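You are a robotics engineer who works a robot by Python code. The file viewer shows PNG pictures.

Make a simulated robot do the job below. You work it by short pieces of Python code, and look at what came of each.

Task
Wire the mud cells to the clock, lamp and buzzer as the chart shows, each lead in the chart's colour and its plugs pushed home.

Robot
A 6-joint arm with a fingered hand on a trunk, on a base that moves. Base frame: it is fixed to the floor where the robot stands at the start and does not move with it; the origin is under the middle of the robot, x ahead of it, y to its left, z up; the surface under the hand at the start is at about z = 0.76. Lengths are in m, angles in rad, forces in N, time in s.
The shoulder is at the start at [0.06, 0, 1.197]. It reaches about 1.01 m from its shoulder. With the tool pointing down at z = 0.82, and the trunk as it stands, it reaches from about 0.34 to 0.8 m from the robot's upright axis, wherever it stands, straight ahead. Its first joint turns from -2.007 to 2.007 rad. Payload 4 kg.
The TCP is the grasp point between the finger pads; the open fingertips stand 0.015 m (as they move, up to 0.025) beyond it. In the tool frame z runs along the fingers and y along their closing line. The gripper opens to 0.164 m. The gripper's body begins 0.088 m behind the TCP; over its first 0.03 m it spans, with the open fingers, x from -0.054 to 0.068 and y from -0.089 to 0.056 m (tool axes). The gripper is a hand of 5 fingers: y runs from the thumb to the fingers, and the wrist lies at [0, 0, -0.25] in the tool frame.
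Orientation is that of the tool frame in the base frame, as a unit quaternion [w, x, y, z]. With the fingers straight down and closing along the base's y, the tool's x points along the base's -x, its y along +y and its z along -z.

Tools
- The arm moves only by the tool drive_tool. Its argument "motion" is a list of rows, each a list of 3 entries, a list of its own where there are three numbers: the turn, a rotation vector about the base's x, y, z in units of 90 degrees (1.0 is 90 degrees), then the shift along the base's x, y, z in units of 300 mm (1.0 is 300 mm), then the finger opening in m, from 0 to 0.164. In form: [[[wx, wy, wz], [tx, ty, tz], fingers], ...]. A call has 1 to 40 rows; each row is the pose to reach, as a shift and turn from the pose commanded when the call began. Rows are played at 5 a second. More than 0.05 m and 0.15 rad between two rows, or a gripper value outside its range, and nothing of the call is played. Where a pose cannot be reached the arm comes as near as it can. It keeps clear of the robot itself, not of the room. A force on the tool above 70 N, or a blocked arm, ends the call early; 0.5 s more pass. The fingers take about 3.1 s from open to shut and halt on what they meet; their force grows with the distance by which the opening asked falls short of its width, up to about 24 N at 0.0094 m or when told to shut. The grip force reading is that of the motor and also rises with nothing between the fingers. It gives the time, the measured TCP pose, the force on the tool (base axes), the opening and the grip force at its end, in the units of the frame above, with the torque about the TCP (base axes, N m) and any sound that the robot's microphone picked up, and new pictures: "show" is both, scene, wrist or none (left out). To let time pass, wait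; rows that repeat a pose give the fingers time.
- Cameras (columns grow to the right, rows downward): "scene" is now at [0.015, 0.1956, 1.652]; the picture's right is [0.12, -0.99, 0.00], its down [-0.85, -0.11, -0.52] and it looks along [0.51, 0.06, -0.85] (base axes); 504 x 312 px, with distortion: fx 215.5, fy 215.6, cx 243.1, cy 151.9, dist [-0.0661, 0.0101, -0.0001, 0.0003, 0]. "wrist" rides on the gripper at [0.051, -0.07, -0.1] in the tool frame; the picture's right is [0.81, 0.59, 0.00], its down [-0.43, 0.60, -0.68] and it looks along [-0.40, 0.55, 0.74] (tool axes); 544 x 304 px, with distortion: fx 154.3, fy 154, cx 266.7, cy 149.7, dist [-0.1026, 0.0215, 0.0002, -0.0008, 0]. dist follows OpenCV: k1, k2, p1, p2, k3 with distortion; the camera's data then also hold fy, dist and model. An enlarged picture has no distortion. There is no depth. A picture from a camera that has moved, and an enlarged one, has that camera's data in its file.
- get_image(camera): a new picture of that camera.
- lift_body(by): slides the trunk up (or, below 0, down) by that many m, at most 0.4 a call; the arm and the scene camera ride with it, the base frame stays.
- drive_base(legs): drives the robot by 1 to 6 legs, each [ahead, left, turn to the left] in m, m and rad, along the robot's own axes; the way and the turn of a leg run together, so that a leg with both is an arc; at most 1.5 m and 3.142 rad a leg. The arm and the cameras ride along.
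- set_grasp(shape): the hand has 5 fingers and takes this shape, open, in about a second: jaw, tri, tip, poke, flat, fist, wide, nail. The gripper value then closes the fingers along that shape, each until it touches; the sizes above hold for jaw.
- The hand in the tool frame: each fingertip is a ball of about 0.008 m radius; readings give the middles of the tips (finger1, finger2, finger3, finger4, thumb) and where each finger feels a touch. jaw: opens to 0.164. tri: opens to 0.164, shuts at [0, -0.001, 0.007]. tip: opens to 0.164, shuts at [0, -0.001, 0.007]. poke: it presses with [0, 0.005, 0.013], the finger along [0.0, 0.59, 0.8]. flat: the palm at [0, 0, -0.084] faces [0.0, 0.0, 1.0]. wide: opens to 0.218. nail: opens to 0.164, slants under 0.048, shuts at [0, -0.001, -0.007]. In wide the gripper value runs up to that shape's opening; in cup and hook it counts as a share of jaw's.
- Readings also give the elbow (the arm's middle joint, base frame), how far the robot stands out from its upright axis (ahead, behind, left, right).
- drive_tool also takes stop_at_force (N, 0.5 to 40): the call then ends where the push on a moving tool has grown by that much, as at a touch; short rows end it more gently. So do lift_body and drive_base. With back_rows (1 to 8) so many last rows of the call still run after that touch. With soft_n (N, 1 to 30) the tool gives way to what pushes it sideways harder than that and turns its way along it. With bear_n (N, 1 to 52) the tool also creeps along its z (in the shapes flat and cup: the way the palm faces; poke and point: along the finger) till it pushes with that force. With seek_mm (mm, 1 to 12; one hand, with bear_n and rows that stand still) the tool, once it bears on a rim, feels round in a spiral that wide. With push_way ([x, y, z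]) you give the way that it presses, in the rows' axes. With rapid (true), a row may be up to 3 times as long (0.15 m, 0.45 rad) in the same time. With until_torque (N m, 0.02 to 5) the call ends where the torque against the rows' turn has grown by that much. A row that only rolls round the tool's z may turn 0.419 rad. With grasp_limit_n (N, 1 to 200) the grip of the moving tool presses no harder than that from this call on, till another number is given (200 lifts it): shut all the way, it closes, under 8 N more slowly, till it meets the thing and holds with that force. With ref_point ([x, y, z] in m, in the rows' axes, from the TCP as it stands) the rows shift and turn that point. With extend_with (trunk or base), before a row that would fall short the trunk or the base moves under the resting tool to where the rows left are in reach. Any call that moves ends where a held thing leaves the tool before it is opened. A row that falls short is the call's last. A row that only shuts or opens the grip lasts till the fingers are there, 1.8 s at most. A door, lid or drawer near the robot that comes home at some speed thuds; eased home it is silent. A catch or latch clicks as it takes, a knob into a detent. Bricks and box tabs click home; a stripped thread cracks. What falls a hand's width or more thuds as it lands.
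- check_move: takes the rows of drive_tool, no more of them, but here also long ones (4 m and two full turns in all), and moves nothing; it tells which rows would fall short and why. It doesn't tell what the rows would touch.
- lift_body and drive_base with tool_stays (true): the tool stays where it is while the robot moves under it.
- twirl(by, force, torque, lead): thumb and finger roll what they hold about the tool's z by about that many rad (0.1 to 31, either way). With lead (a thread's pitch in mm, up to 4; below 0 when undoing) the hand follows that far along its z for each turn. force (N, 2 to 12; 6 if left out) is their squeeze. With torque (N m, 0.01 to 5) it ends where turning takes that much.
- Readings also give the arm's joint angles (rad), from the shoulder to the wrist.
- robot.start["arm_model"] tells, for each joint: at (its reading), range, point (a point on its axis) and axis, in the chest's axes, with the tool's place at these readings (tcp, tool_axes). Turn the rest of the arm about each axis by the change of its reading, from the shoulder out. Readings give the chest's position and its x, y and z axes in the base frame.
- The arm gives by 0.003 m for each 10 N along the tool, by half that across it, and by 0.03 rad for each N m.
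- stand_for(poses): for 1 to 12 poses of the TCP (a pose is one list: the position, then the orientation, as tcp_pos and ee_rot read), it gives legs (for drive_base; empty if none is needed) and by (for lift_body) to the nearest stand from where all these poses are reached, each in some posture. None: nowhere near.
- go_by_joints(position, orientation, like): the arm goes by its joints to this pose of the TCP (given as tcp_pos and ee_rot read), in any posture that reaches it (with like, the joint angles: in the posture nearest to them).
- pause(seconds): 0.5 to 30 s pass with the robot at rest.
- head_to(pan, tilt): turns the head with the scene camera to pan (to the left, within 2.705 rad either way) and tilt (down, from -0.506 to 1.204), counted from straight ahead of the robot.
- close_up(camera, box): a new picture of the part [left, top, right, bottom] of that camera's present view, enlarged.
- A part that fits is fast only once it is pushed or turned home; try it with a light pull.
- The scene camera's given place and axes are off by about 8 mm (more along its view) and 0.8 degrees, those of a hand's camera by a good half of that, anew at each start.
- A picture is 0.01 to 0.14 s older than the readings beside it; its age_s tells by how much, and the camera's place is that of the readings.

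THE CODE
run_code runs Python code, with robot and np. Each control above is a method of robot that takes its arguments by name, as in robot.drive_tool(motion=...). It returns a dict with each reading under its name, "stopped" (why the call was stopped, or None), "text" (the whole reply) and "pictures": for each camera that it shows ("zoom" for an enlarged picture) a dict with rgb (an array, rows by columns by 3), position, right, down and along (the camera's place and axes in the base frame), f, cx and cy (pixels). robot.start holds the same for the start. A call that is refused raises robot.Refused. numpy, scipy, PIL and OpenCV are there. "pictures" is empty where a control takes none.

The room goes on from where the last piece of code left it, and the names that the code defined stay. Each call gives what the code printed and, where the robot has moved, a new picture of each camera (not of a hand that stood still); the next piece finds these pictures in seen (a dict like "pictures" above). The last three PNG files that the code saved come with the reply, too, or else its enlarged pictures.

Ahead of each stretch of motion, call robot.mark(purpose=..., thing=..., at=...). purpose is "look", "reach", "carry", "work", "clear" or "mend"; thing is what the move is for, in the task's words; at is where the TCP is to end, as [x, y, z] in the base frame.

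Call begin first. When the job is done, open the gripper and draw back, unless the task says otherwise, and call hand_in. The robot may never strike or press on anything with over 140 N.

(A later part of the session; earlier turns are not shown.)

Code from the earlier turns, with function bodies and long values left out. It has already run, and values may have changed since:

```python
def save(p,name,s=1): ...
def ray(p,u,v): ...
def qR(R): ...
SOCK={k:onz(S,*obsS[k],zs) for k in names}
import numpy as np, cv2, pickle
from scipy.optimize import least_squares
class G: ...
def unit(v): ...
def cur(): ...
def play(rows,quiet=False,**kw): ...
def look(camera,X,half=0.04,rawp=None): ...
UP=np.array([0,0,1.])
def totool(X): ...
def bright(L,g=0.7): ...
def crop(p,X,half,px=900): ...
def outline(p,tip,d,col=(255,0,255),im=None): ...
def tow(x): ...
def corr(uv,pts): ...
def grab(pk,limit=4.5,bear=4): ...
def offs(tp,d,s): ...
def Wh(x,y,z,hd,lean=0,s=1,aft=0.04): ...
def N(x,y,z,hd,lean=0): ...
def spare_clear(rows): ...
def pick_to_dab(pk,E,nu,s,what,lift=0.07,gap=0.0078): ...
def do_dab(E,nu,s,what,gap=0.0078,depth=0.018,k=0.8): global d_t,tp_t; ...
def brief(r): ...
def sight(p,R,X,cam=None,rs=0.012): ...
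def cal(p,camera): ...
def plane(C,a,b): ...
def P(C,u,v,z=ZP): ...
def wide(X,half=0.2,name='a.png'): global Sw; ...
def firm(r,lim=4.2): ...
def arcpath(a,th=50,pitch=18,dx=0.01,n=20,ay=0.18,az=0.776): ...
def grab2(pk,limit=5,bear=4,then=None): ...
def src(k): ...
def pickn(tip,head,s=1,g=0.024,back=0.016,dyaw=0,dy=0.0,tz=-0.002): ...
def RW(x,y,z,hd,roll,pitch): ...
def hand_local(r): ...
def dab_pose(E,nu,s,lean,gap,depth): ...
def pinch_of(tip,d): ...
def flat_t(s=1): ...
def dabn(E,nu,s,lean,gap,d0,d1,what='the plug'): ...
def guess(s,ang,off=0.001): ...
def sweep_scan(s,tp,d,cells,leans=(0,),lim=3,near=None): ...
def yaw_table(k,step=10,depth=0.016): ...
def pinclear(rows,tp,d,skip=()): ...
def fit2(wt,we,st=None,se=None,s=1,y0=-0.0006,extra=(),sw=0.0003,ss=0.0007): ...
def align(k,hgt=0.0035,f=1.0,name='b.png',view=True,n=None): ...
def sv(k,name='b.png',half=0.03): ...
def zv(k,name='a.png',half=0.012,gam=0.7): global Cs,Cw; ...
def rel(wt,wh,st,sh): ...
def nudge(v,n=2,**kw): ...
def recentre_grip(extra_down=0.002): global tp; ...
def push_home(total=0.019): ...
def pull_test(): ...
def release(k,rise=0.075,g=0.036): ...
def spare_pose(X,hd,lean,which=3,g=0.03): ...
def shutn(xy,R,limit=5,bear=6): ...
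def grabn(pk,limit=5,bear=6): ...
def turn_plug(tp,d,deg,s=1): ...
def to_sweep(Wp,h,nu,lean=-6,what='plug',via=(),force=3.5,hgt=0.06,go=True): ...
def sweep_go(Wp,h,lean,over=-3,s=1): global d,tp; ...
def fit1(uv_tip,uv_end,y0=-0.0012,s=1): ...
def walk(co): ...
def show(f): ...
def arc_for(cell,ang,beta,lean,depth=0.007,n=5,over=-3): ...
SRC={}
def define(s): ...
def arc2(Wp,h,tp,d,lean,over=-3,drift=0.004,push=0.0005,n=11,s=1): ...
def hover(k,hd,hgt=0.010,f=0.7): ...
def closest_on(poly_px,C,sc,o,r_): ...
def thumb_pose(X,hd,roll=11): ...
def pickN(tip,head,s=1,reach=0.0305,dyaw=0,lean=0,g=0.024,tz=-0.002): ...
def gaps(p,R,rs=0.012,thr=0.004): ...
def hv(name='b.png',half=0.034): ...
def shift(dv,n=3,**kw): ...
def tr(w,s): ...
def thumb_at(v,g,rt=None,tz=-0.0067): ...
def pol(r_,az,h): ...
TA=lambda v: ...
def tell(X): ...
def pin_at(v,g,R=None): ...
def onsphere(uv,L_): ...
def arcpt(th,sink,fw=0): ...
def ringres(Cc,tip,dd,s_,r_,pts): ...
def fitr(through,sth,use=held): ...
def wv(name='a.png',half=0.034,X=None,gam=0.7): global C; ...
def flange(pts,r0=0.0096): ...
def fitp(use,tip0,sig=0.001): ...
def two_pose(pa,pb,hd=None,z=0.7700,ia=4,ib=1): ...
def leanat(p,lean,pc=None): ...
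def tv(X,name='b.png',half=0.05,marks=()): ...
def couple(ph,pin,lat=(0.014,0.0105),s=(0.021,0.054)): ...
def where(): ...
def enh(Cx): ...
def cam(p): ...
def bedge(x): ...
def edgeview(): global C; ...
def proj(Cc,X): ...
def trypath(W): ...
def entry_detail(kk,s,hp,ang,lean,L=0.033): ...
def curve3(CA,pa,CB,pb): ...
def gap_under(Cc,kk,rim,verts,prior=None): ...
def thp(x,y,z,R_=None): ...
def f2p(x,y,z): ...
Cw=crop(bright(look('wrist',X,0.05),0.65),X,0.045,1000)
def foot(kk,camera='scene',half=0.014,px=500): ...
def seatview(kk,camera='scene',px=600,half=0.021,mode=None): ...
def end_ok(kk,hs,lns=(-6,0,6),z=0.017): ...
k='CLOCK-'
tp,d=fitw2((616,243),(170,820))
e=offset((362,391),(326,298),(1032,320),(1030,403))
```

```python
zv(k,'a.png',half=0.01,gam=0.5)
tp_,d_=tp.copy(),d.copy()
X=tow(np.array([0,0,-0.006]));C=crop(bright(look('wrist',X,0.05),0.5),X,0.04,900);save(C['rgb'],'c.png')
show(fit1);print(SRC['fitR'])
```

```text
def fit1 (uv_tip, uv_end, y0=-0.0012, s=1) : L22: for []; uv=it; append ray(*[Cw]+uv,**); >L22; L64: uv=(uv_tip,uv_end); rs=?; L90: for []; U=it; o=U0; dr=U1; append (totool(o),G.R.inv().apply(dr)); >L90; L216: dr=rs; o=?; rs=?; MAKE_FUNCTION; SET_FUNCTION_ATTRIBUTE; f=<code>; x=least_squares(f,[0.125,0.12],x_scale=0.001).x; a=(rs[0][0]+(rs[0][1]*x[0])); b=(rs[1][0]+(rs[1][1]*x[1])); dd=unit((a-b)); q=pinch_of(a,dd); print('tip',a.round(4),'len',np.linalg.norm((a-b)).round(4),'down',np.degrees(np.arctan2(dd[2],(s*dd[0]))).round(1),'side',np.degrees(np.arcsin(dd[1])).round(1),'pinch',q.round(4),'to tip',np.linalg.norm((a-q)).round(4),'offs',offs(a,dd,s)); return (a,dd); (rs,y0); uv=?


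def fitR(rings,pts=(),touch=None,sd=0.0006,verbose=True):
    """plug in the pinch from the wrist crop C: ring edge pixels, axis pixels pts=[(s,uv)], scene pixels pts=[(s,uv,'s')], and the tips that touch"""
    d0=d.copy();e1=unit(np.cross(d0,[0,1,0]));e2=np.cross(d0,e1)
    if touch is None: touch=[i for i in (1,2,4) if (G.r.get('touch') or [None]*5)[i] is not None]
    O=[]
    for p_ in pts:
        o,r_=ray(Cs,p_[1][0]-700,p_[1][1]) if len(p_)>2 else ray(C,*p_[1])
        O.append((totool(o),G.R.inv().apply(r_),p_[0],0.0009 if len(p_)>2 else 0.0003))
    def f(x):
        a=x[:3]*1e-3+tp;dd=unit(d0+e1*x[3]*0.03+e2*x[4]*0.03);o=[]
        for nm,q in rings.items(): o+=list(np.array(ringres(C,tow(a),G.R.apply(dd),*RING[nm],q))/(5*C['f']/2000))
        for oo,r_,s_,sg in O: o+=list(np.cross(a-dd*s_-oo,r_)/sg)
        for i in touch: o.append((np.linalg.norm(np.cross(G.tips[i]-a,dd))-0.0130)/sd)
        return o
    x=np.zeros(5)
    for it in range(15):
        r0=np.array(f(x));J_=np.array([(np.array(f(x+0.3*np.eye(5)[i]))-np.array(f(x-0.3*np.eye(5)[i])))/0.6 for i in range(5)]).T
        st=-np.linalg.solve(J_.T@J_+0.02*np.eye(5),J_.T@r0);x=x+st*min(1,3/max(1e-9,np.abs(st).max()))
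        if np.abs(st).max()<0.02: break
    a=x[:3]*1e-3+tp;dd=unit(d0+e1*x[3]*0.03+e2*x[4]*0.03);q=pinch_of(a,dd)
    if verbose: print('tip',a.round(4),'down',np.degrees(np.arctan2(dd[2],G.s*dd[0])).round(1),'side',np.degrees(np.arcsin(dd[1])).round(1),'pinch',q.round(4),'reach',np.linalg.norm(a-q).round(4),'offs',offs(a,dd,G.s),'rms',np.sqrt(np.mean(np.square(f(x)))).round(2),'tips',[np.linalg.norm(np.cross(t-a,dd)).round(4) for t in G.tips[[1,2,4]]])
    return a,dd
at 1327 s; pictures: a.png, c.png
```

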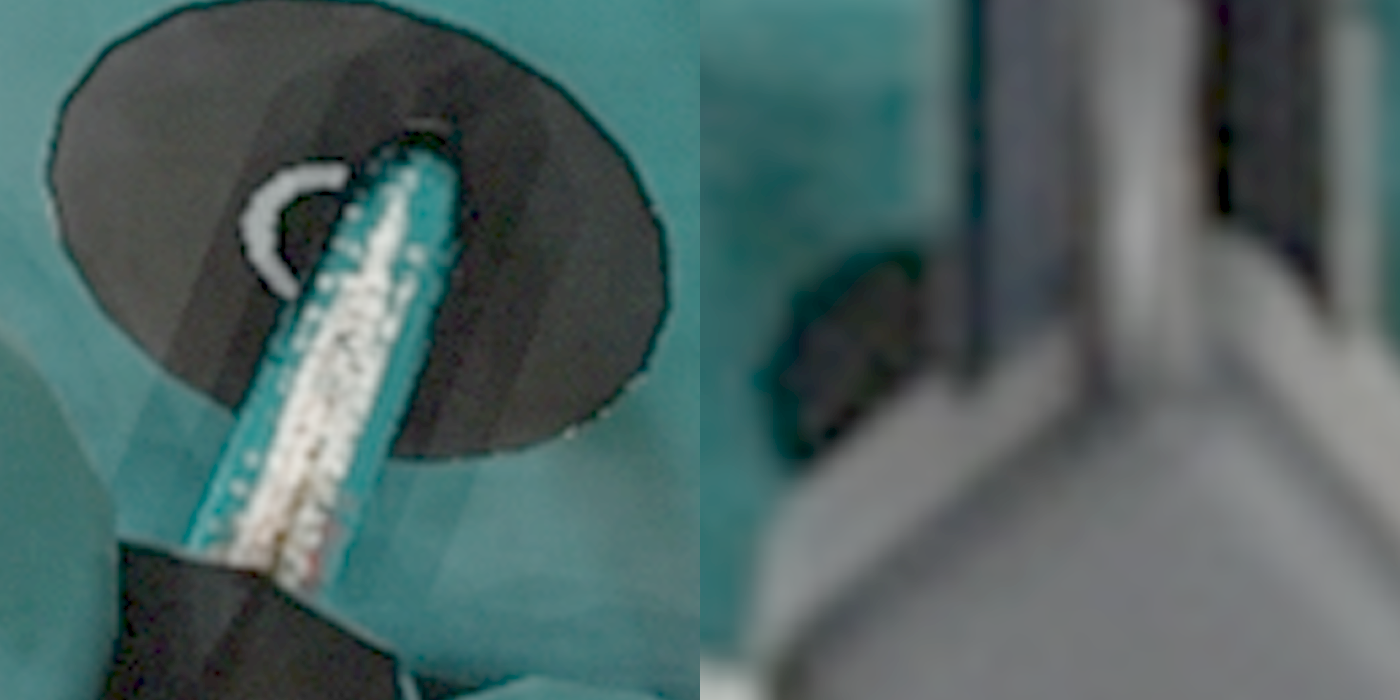

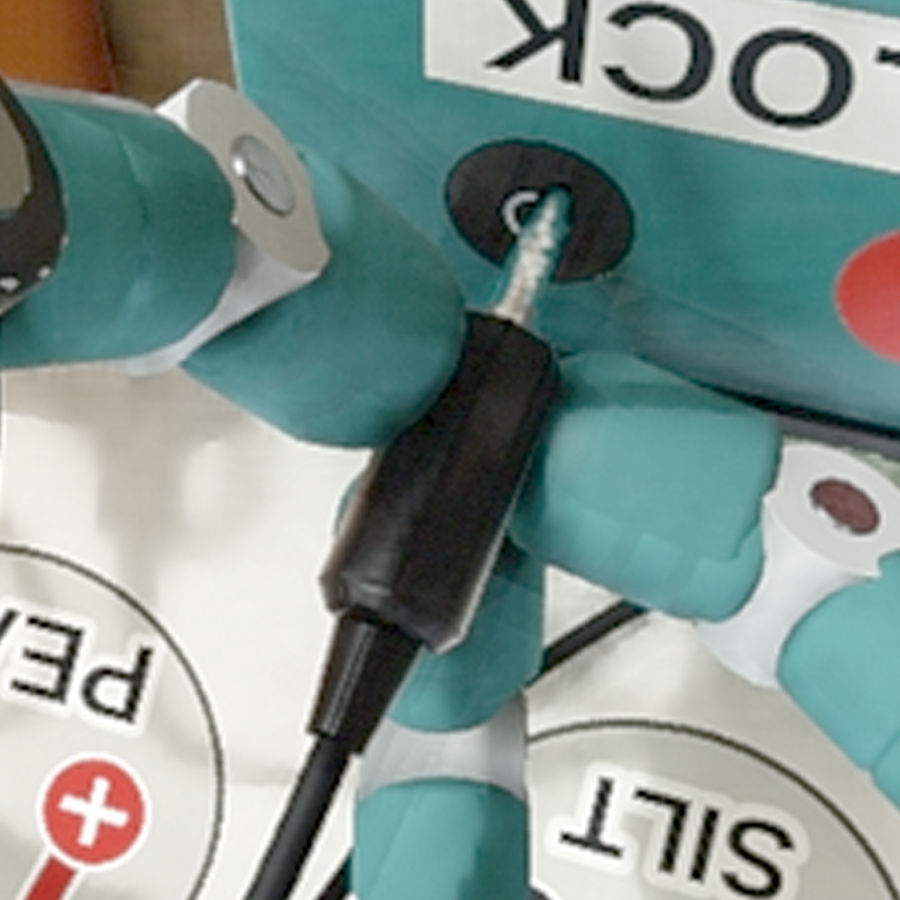

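```python
Q=np.array([P(Cw,*p_,0.821)[:2] for p_ in [(47,170),(62,100),(110,45),(175,15),(440,18),(545,85),(620,160),(664,235),(668,310),(645,375),(570,435),(490,457),(170,375),(85,275)]])
so=least_squares(lambda c: np.linalg.norm(Q-c,axis=1)-0.0093,SOCK[k][:2],x_scale=1e-3);Hh=np.r_[so.x,0.821];print((Hh-SOCK[k])*1000,(so.fun*1000).round(1),proj(Cw,Hh))
Tp=P(Cw,428,133,0.8213);print('tip - hole',((Tp-Hh)*1000).round(1))
o,r2=ray(C,335,742);b_=(o-Tp)@r2;c_=(o-Tp)@(o-Tp)-0.0553**2;disc=b_*b_-c_
for sg in (1,-1):
    En=o+r2*(-b_+sg*np.sqrt(disc));a_=unit(En-Tp);tp1=totool(Tp);d1=-G.R.inv().apply(a_)
    print('axis',a_.round(3),'slant',np.degrees(np.arcsin(a_[2])).round(1),'toward',np.degrees(np.arctan2(a_[1],a_[0])).round(0),'tool tip',tp1.round(4),d1.round(3),'tips off axis',[np.linalg.norm(np.cross(t-tp1,d1)).round(4) for t in G.tips[[1,2,4]]],'pinch',pinch_of(tp1,d1).round(4),np.linalg.norm(pinch_of(tp1,d1)-tp1).round(4))
tp=totool(Tp);d=unit(np.array([0.55,0,0.83]))
tp2,d2=fitR({'bot':[(470,312),(505,318),(550,345)],'sh':[(322,578),(340,572),(400,585),(460,625)],'bb':[(340,612),(360,603),(400,620),(425,645)],'be':[(310,735),(335,732),(362,752)]},pts=[(0.0,(559,188))])
print(((tow(tp2)-Hh)*1000).round(1),G.R.apply(d2).round(3));save(outline(C,tow(tp2),G.R.apply(d2)),'b.png')
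```

```text
[-0.2152 -0.7149 -0.0477] [ 0.   0.1  0.1 -0.1  0.1 -0.2 -0.2  0.  -0.   0.1  0.  -0.1 -0.1 -0.3] [354.8337 239.7014]
tip - hole [-5.1  2.1  0.3]
axis [ 0.542 -0.165  0.824] slant 55.5 toward -17.0 tool tip [ 0.0173 -0.0065  0.0132] [ 0.715 -0.344  0.608] tips off axis [np.float64(0.0126), np.float64(0.0045), np.float64(0.0157)] pinch [-0.0026  0.0031 -0.0038] 0.0279
axis [ 0.142 -0.068  0.988] slant 80.9 toward -26.0 tool tip [ 0.0173 -0.0065  0.0132] [ 0.481 -0.077  0.873] tips off axis [np.float64(0.0147), np.float64(0.0186), np.float64(0.0097)] pinch [ 0.0039 -0.0044 -0.0112] 0.0279
tip [ 0.0164 -0.0048  0.0158] down 58.8 side -6.4 pinch [ 0.0011 -0.0015 -0.0095] reach 0.0298 offs -1.9 rms 1.12 tips [np.float64(0.0129), np.float64(0.0142), np.float64(0.0112)]
[-2.6  1.7 -1.9] [-0.192  0.081 -0.978]
at 1327 s; pictures: b.png
```

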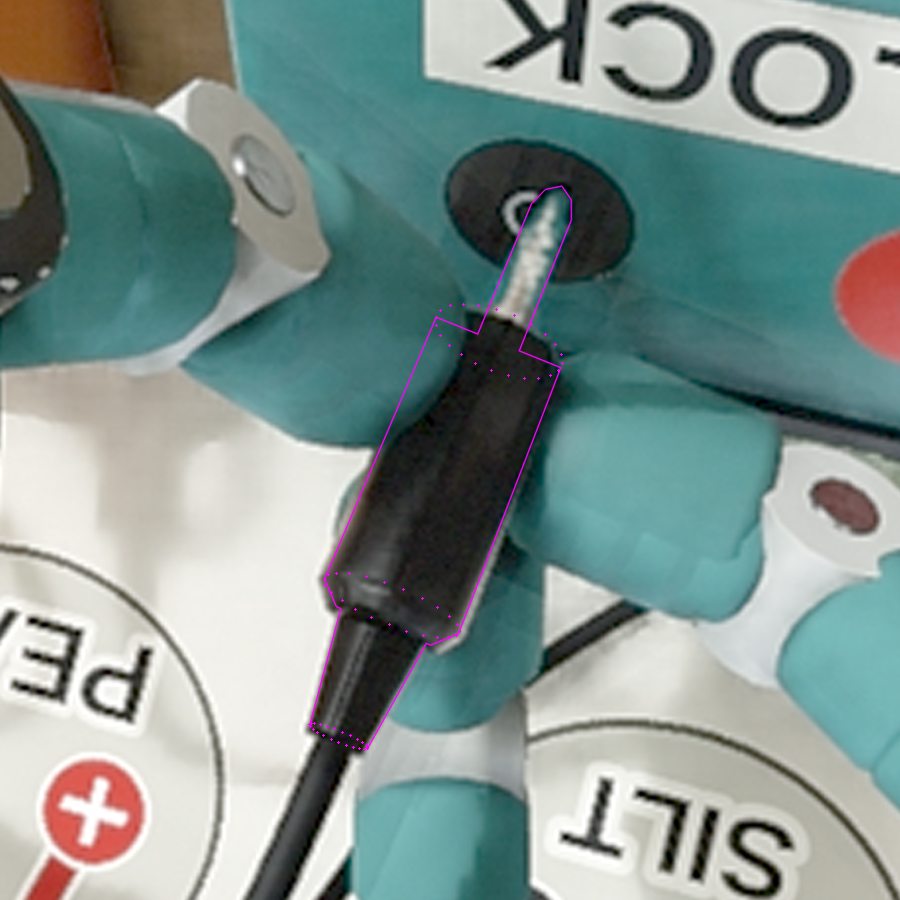

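```python
a=cur();sh=np.array([0.0040,-0.0018,0])
robot.mark(purpose='mend',thing='black plug back over the hole of CLOCK−',at=[float(v) for v in a[0]+sh+UP*0.003])
r=play([(a[0],a[1],0.0),(a[0],a[1],0.0),(a[0]+UP*0.002,a[1],0.0),(a[0]+UP*0.0032+sh*0.3,a[1],0.0),(a[0]+UP*0.0032+sh,a[1],0.0),(a[0]+UP*0.0032+sh,a[1],0.0)],grasp_limit_n=4.5)
print(G.tips.round(4).tolist())
zv(k,'a.png',half=0.012,gam=0.5)
X=tow(np.array([0,0,-0.006]));C=crop(bright(look('wrist',X,0.05),0.5),X,0.04,900);save(C['rgb'],'c.png')
```

```text
1328.8  tcp [0.7092, 0.3427, 0.8432] F [-0.6, 0.0, 0.4] gap 0.0056 4.3 touch [None, [0.0036, 0.0058, -0.0075], [-0.0004, 0.0048, -0.0093], None, [0.0006, -0.007, -0.0075]]  j [-0.12, 0.65, 1.6, -0.47, 0.76, -0.19]
    off target mm [ 0.6 -1.  -1.4] deg [ 0.01  0.2  -0.23]
[[0.098, -0.0313, -0.0007], [0.0067, 0.0102, -0.0069], [-0.0057, 0.0078, -0.007], [-0.1022, -0.0332, -0.0003], [0.0005, -0.0104, -0.0079]]
at 1329 s; pictures: scene, wrist, a.png, c.png
```

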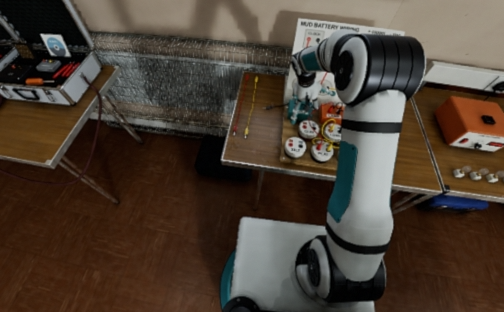

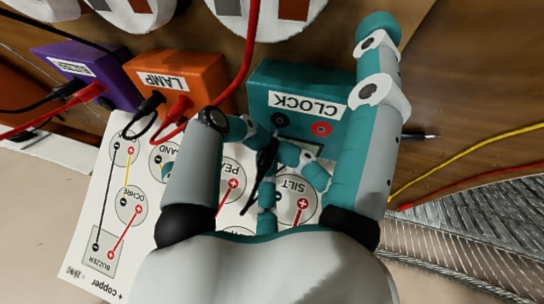

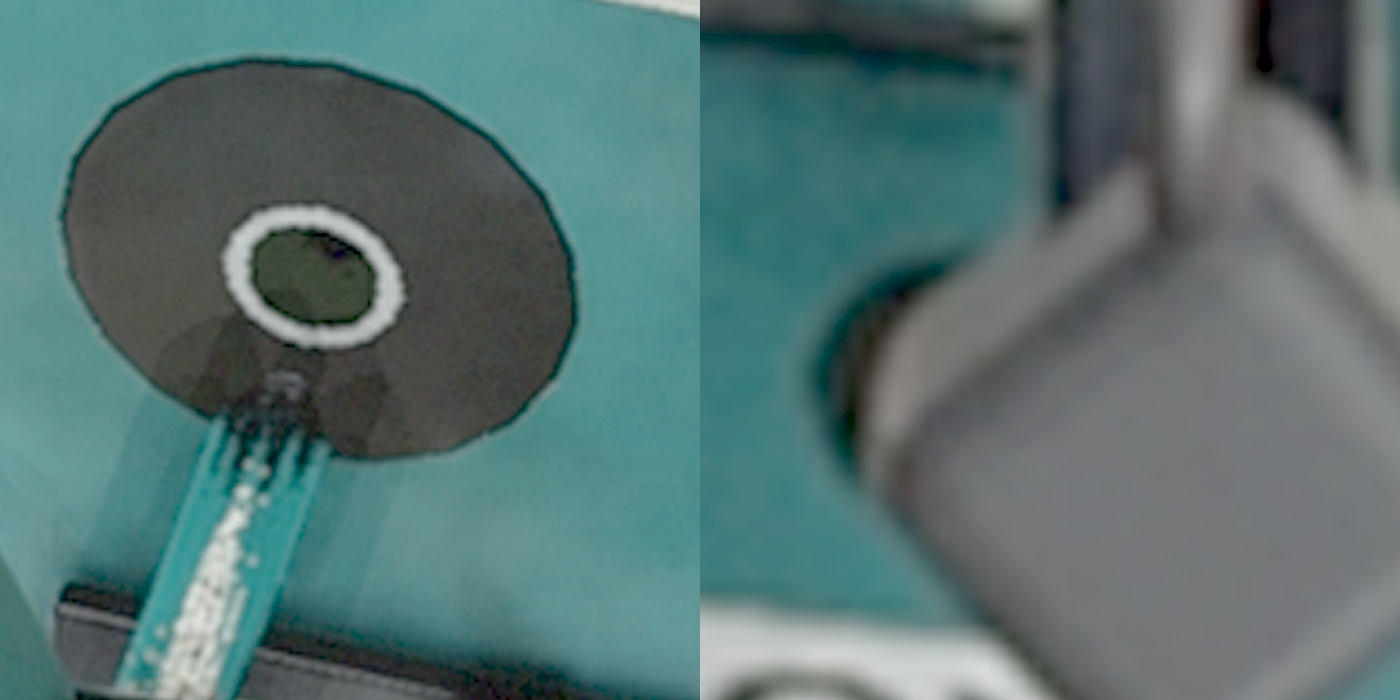

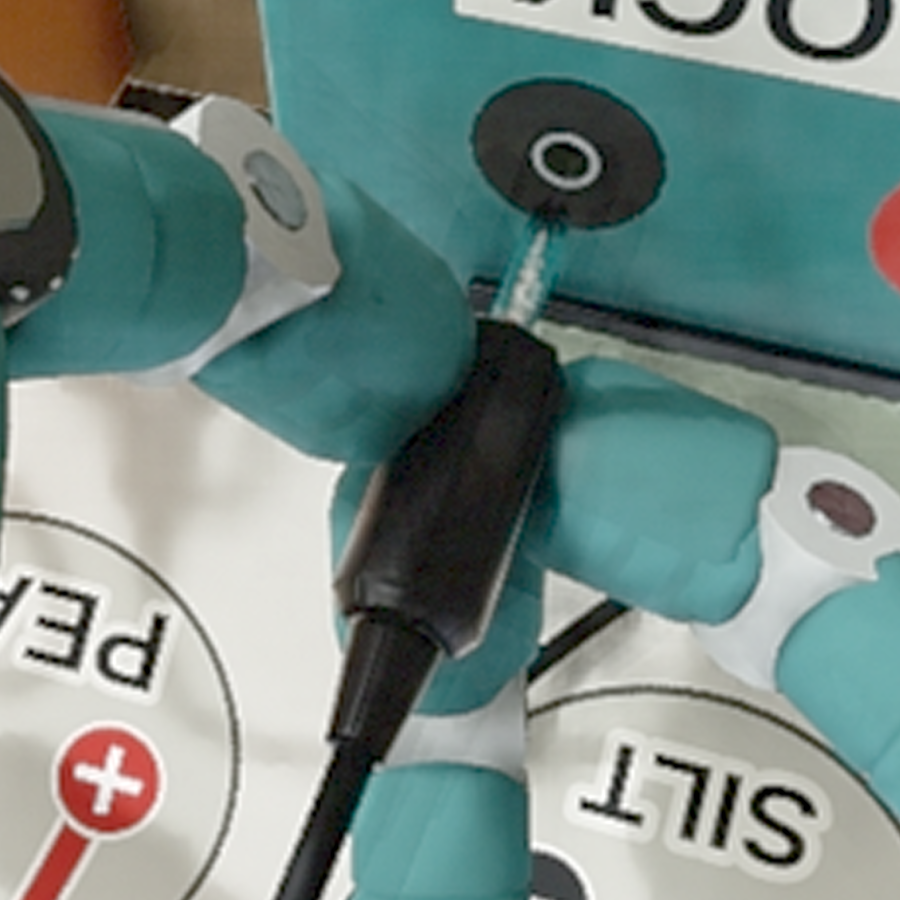

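```python
tp=tp2.copy();d=unit(np.array([0.45,-0.05,0.89]))
tp2,d2=fitR({'bot':[(480,317),(517,322),(556,352)],'sh':[(337,585),(355,572),(410,583),(475,625)],'bb':[(352,620),(370,607),(415,618),(445,652)],'be':[(330,740),(352,736),(382,760)]},pts=[(0.0,(553,203))])
Hw=P(Cw,314,276,0.821);print(((Hw-SOCK[k])*1000).round(1))
print(((tow(tp2)-Hw)*1000).round(1),G.R.apply(d2).round(3));save(outline(C,tow(tp2),G.R.apply(d2)),'b.png')
print([((P(Cw,288,372,0.821+z/1000)-Hw)*1000).round(1).tolist() for z in (0,1,2,3,4,5)])
Q=np.array([P(Cw,*p_,0.821)[:2] for p_ in [(60,215),(75,150),(120,98),(185,68),(260,56),(340,65),(420,92),(490,140),(550,205),(577,280),(572,345),(540,395),(490,435),(425,457),(160,385),(100,325),(70,270)]])
so=least_squares(lambda c: np.linalg.norm(Q-c[:2],axis=1)-c[2],np.r_[SOCK[k][:2],0.009],x_scale=1e-3);print(so.x[2],(so.x[:2]-Hw[:2])*1000)
```

```text
tip [ 0.0152 -0.0036  0.016 ] down 63.6 side -4.5 pinch [ 0.0023 -0.0014 -0.0099] reach 0.0289 offs -2.8 rms 1.64 tips [np.float64(0.0122), np.float64(0.0124), np.float64(0.0093)]
[ 0.8 -2.  -0. ]
[ 3.4 -0.4  1.9] [-0.118  0.033 -0.992]
[[4.9, -0.8, 0.0], [3.9, -0.6, 1.0], [2.9, -0.4, 2.0], [1.8, -0.1, 3.0], [0.8, 0.1, 4.0], [-0.2, 0.3, 5.0]]
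0.009282538890587496 [-0.3904  0.0496]
at 1329 s; pictures: b.png
```

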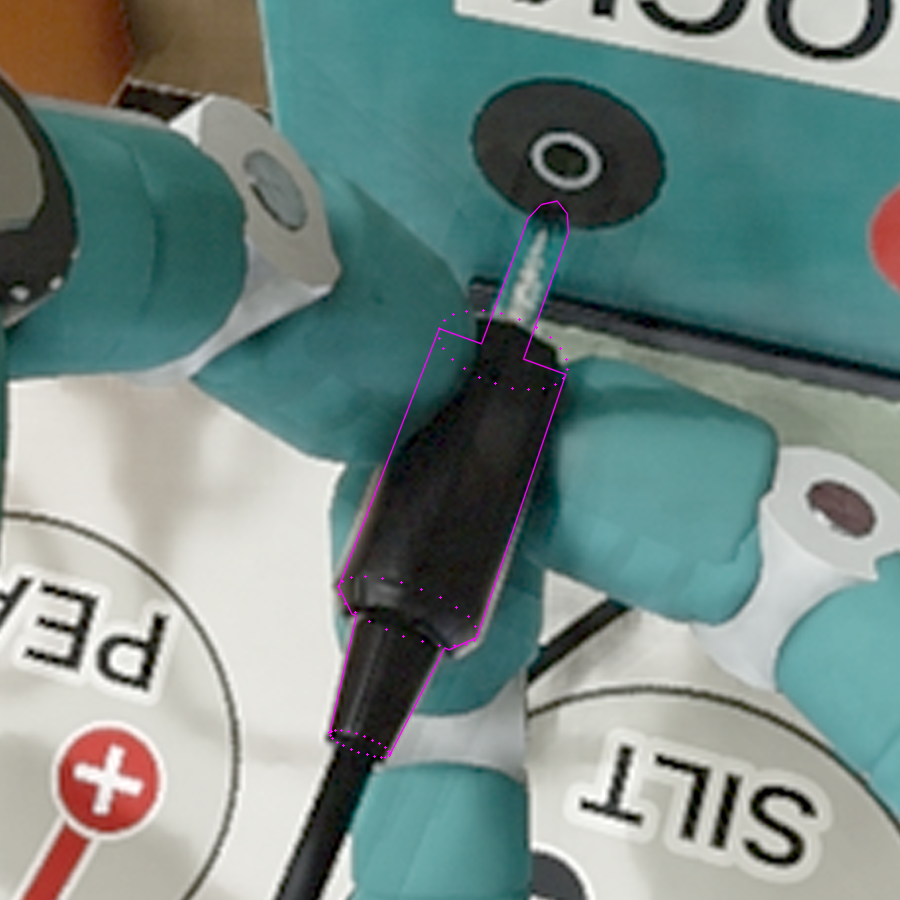

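```python
tp,d=tp2,d2
a=cur();sh=np.array([-0.0026,0.0004,0])
robot.mark(purpose='carry',thing='black plug into CLOCK−',at=[float(v) for v in a[0]+sh-UP*0.006])
rows=[(a[0]+sh*0.7-UP*0.0004,a[1],0.0),(a[0]+sh-UP*0.0012,a[1],0.0),(a[0]+sh-UP*0.0016,a[1],0.0)]+[(a[0]+sh-UP*z_+np.array([-0.1,0.03,0])*max(0,z_-0.0035),a[1],0.0) for z_ in (0.003,0.0045,0.006,0.006)]
r=play(rows,stop_at_force=2.5);print(r.get('mean force'))
zv(k,'b.png',half=0.012,gam=0.5);big(0.5)
```

```text
1330.4  tcp [0.7058, 0.3433, 0.8377] F [0.8, 0.2, 1.6] gap 0.0056 4.0 touch [None, [0.0037, 0.0062, -0.0075], [-0.0015, 0.0052, -0.0084], None, [0.0011, -0.0064, -0.008]]  j [-0.12, 0.65, 1.62, -0.48, 0.74, -0.18]
    off target mm [ 0.  -0.9 -0.9] deg [ 0.01  0.2  -0.23]
None
at 1330 s; pictures: scene, wrist, b.png, a.png
```

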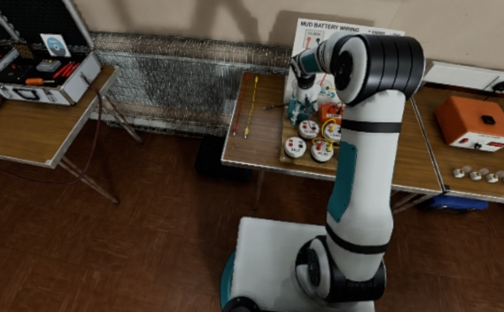

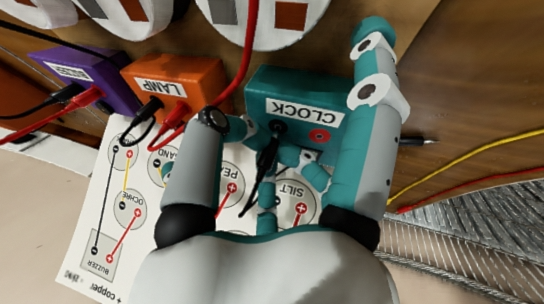

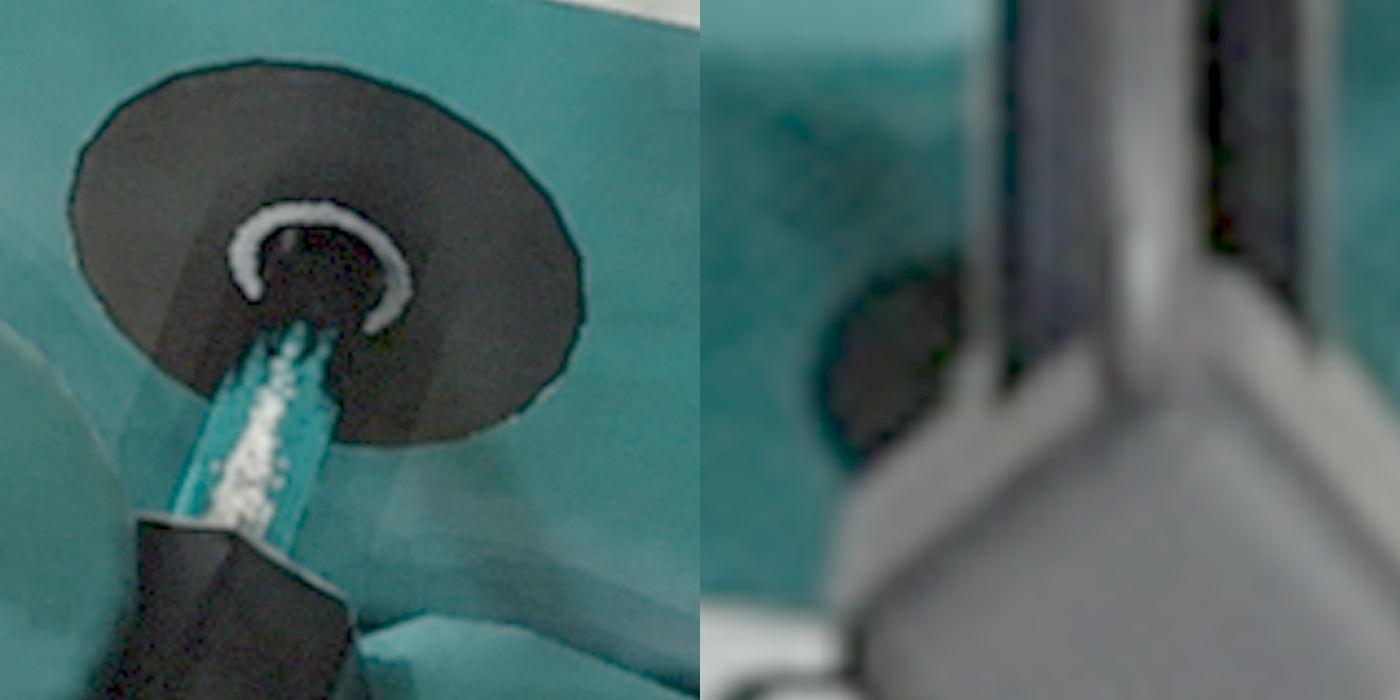

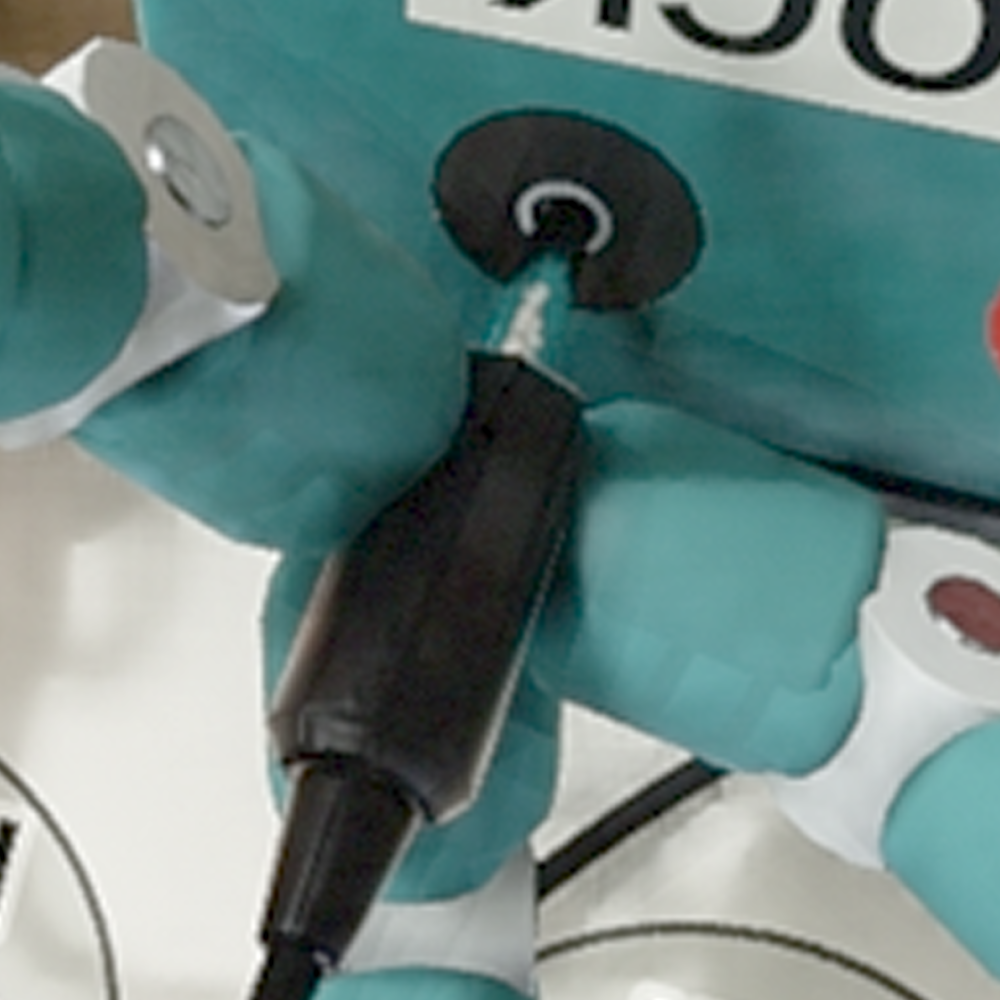

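```python
a=cur();sd=np.array([-0.0016,0.0005,0])
robot.mark(purpose='work',thing='push the plug into CLOCK−',at=[float(v) for v in a[0]+sd-UP*0.006])
r=play([(a[0]+sd*f_-UP*z_,a[1],0.0) for f_,z_ in ((0.3,0.0005),(0.7,0.002),(1,0.0035),(1,0.005),(1,0.006),(1,0.006),(1,0.006))],stop_at_force=7,grasp_limit_n=9)
print(r.get('mean force'),G.tips[[1,2,4]].round(4).tolist());big(0.5)
```

```text
1332.2  tcp [0.7051, 0.3445, 0.8327] F [1.4, 0.0, 1.8] gap 0.0052 8.7 touch [None, [0.0053, 0.0051, -0.0068], [-0.0008, 0.0024, -0.0102], None, [0.001, -0.0069, -0.0069]]  j [-0.12, 0.66, 1.62, -0.48, 0.73, -0.17]
    off target mm [ 0.9 -0.2  0.1] deg [ 0.01  0.2  -0.23]
[1.2, 0.25, 1.95] [[0.0061, 0.0104, -0.0076], [-0.0052, 0.0059, -0.0088], [0.0001, -0.0104, -0.0086]]
at 1332 s; pictures: scene, wrist, a.png
```

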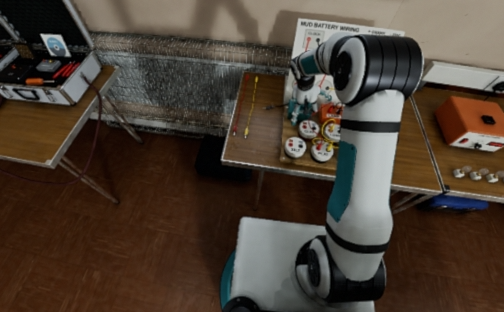

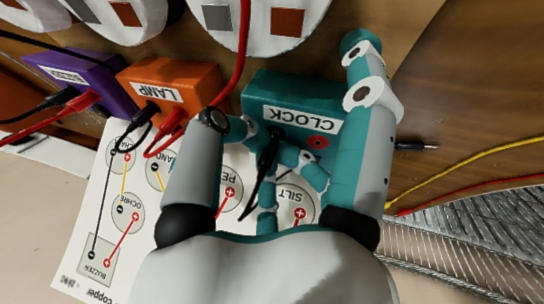

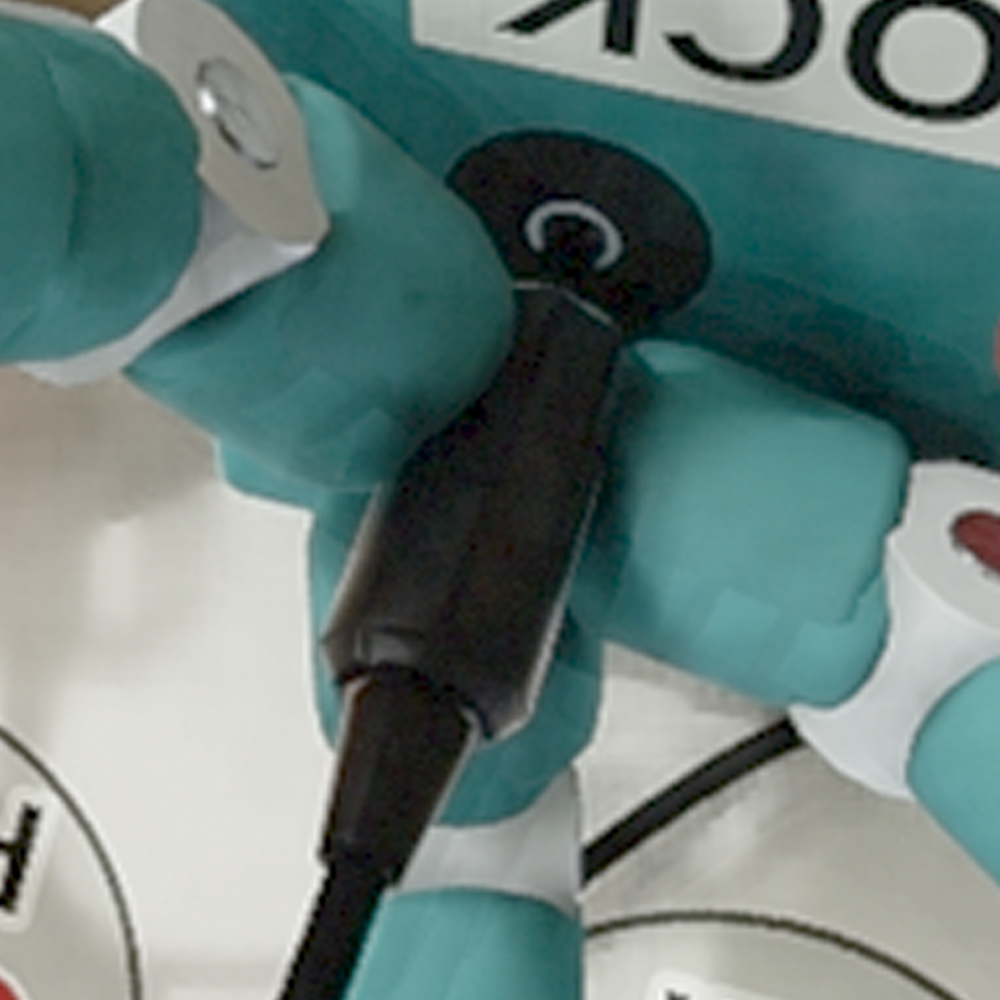

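```python
rim=[(447,182),(470,150),(510,133),(560,130),(620,147),(675,185),(708,240),(707,285),(675,318)]
pa_,ax=fitH({'bot':[(517,284),(555,286),(612,322)],'sh':[(325,642),(355,632),(420,635),(500,680)],'bb':[(342,682),(375,667),(425,677),(470,708),(485,735)],'be':[(322,858),(350,852),(385,868),(397,888)]},rim=rim,depth=0.009)
q,s_=where()
dep=(Hh-pa_)@ax
rows=upright2(127,(0.0365-dep)*1000,lean=6,g=0.024,n=5,go=False)
```

```text
hole [ 2.5 -1.4 -0. ] [ 0.1  0.2  0.2  0.2  0.1 -0.2 -0.2  0.2  0.5]
depth 9.4 lean 6.3 toward -8.0 axis [ 0.109 -0.016  0.994] rms 1.07
axis at the tips (tool) [ 2.8 -0.9 -7.8] reach 27.6
   from [ 3.1 -2.4 18.8] [(10.5, 'CLOCK', 'tip1', 0), (23.7, 'LAMPtop', 'spare3', 4), (27.1, 'plug LAMP+', 'spare3', 4)] [(7.7, 'CLOCK', 'tip1', 0), (19.5, 'board', 'spare0', 0)]
at 1332 s; pictures: b.png
```

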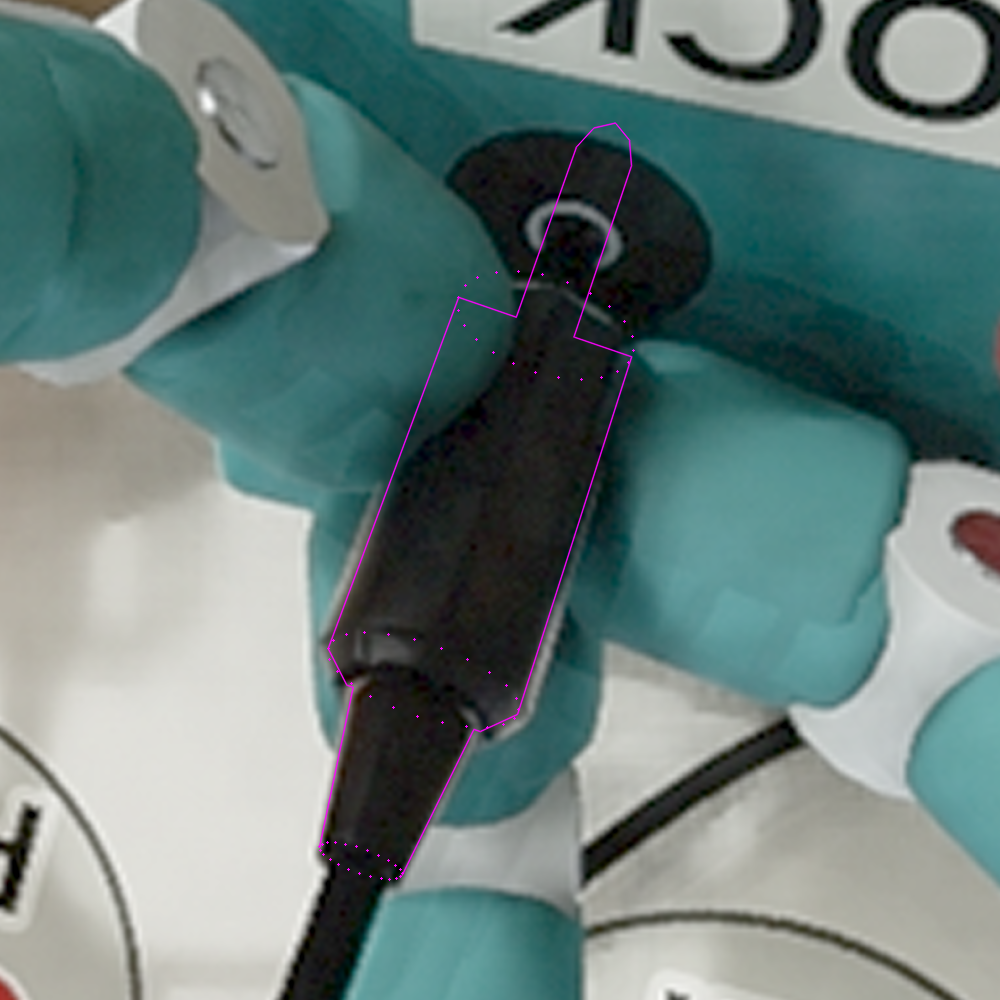

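```python
r=upright2(127,28.5,lean=5,g=0.024,n=5);big(0.5)
```

```text
from [ 3.1 -2.4 18.8] [(11.0, 'CLOCK', 'tip1', 0), (23.3, 'LAMPtop', 'spare3', 4), (27.4, 'plug LAMP+', 'spare3', 4)] [(7.7, 'CLOCK', 'tip1', 0), (19.5, 'board', 'spare0', 0)]
1334.4  tcp [0.7029, 0.348, 0.8421] F [-0.3, 0.0, -0.2] gap 0.024 0.1 touch None  j [-0.03, 0.7, 1.47, -0.09, 0.92, -0.56]
    off target mm [-0.1 -0.3  0.5] deg [-0.05  0.03 -0.03]
at 1334 s; pictures: scene, wrist, a.png
```

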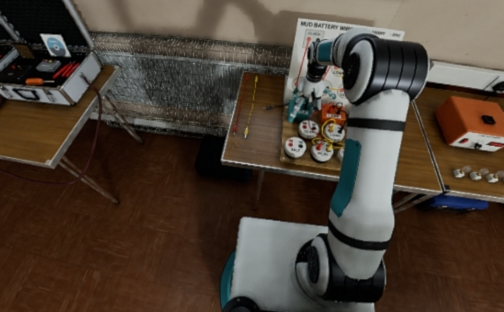

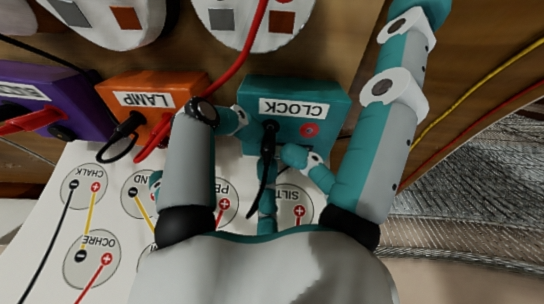

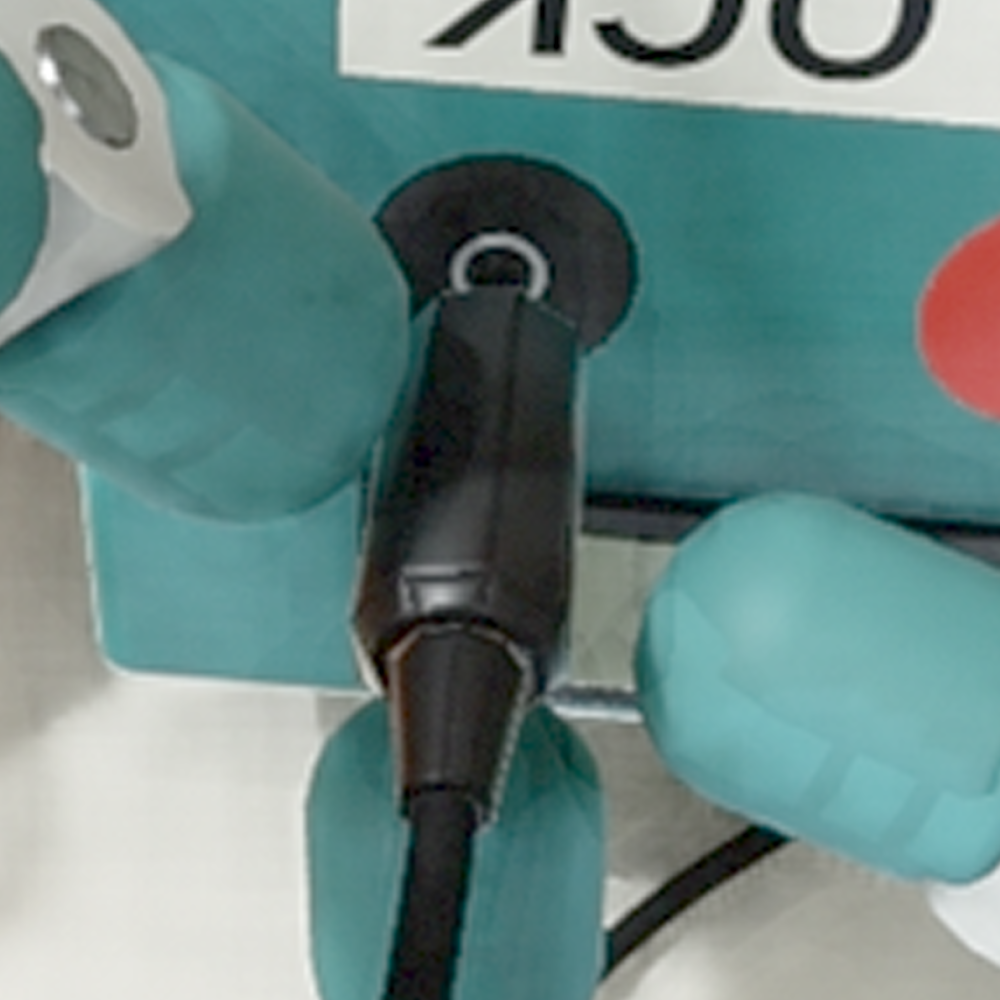

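```python
rim=[(378,215),(410,182),(460,158),(510,153),(570,170),(618,210),(638,265),(628,315),(595,348)]
pa_,ax=fitH({'bot':[(445,295),(520,290),(577,330)],'sh':[(358,610),(405,574),(487,573),(555,615)],'bb':[(388,660),(420,628),(465,623),(510,645),(530,675)],'be':[(403,800),(430,784),(470,790),(495,815)]},rim=rim,depth=0.009)
r=finish2(dz=0.0)
```

```text
hole [ 0.9 -1.1 -0. ] [-0.  -0.1 -0.   0.1  0.  -0.  -0.1  0.1 -0.1]
depth 8.8 lean 1.5 toward -9.0 axis [ 0.026 -0.004  1.   ] rms 0.38
axis at the tips (tool) [ 2.3 -3.  -7.8] reach 37.5
1336.3  tcp [0.6994, 0.3487, 0.8386] F [-1.2, -0.8, 0.2] gap 0.007 5.6 touch [None, [0.0045, 0.0062, -0.0072], [-0.0041, 0.005, -0.0077], None, [0.0007, -0.0051, -0.007]]  j [-0.03, 0.7, 1.49, -0.09, 0.91, -0.56]
    off target mm [-0.6 -0.2 -2.8] deg [-0.05  0.03 -0.03]
   to the axis [-0.7  0.3  0. ]
1337.8  tcp [0.6985, 0.3479, 0.8382] F [0.2, 0.2, 1.3] gap 0.007 8.4 touch [None, [0.0038, 0.006, -0.0076], [-0.0042, 0.005, -0.0085], None, [0.0012, -0.0064, -0.0053]]  j [-0.03, 0.7, 1.49, -0.09, 0.9, -0.56]
    off target mm [-0.8 -1.3 -0.2] deg [-0.05  0.03 -0.03]
    True [[0.0067, 0.0113, -0.0069], [-0.0066, 0.0102, -0.0071], [-0.0007, -0.0118, -0.0066]]
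1339.5  tcp [0.6978, 0.3484, 0.8295] F [-3.8, -1.2, 9.7] gap 0.0069 20.4 touch [None, [0.0044, 0.006, -0.003], [-0.005, 0.0051, -0.0083], None, [0.0023, -0.0062, -0.0036]] HEARD snap j [-0.03, 0.71, 1.49, -0.09, 0.89, -0.56]
    off target mm [-1.5 -0.8  3. ] deg [-0.05  0.03 -0.03]
   tips over the socket [-5.3 14.5 16.7 11.4 15.1] None
   heard snap
at 1340 s; pictures: scene, wrist, b.png, a.png
```

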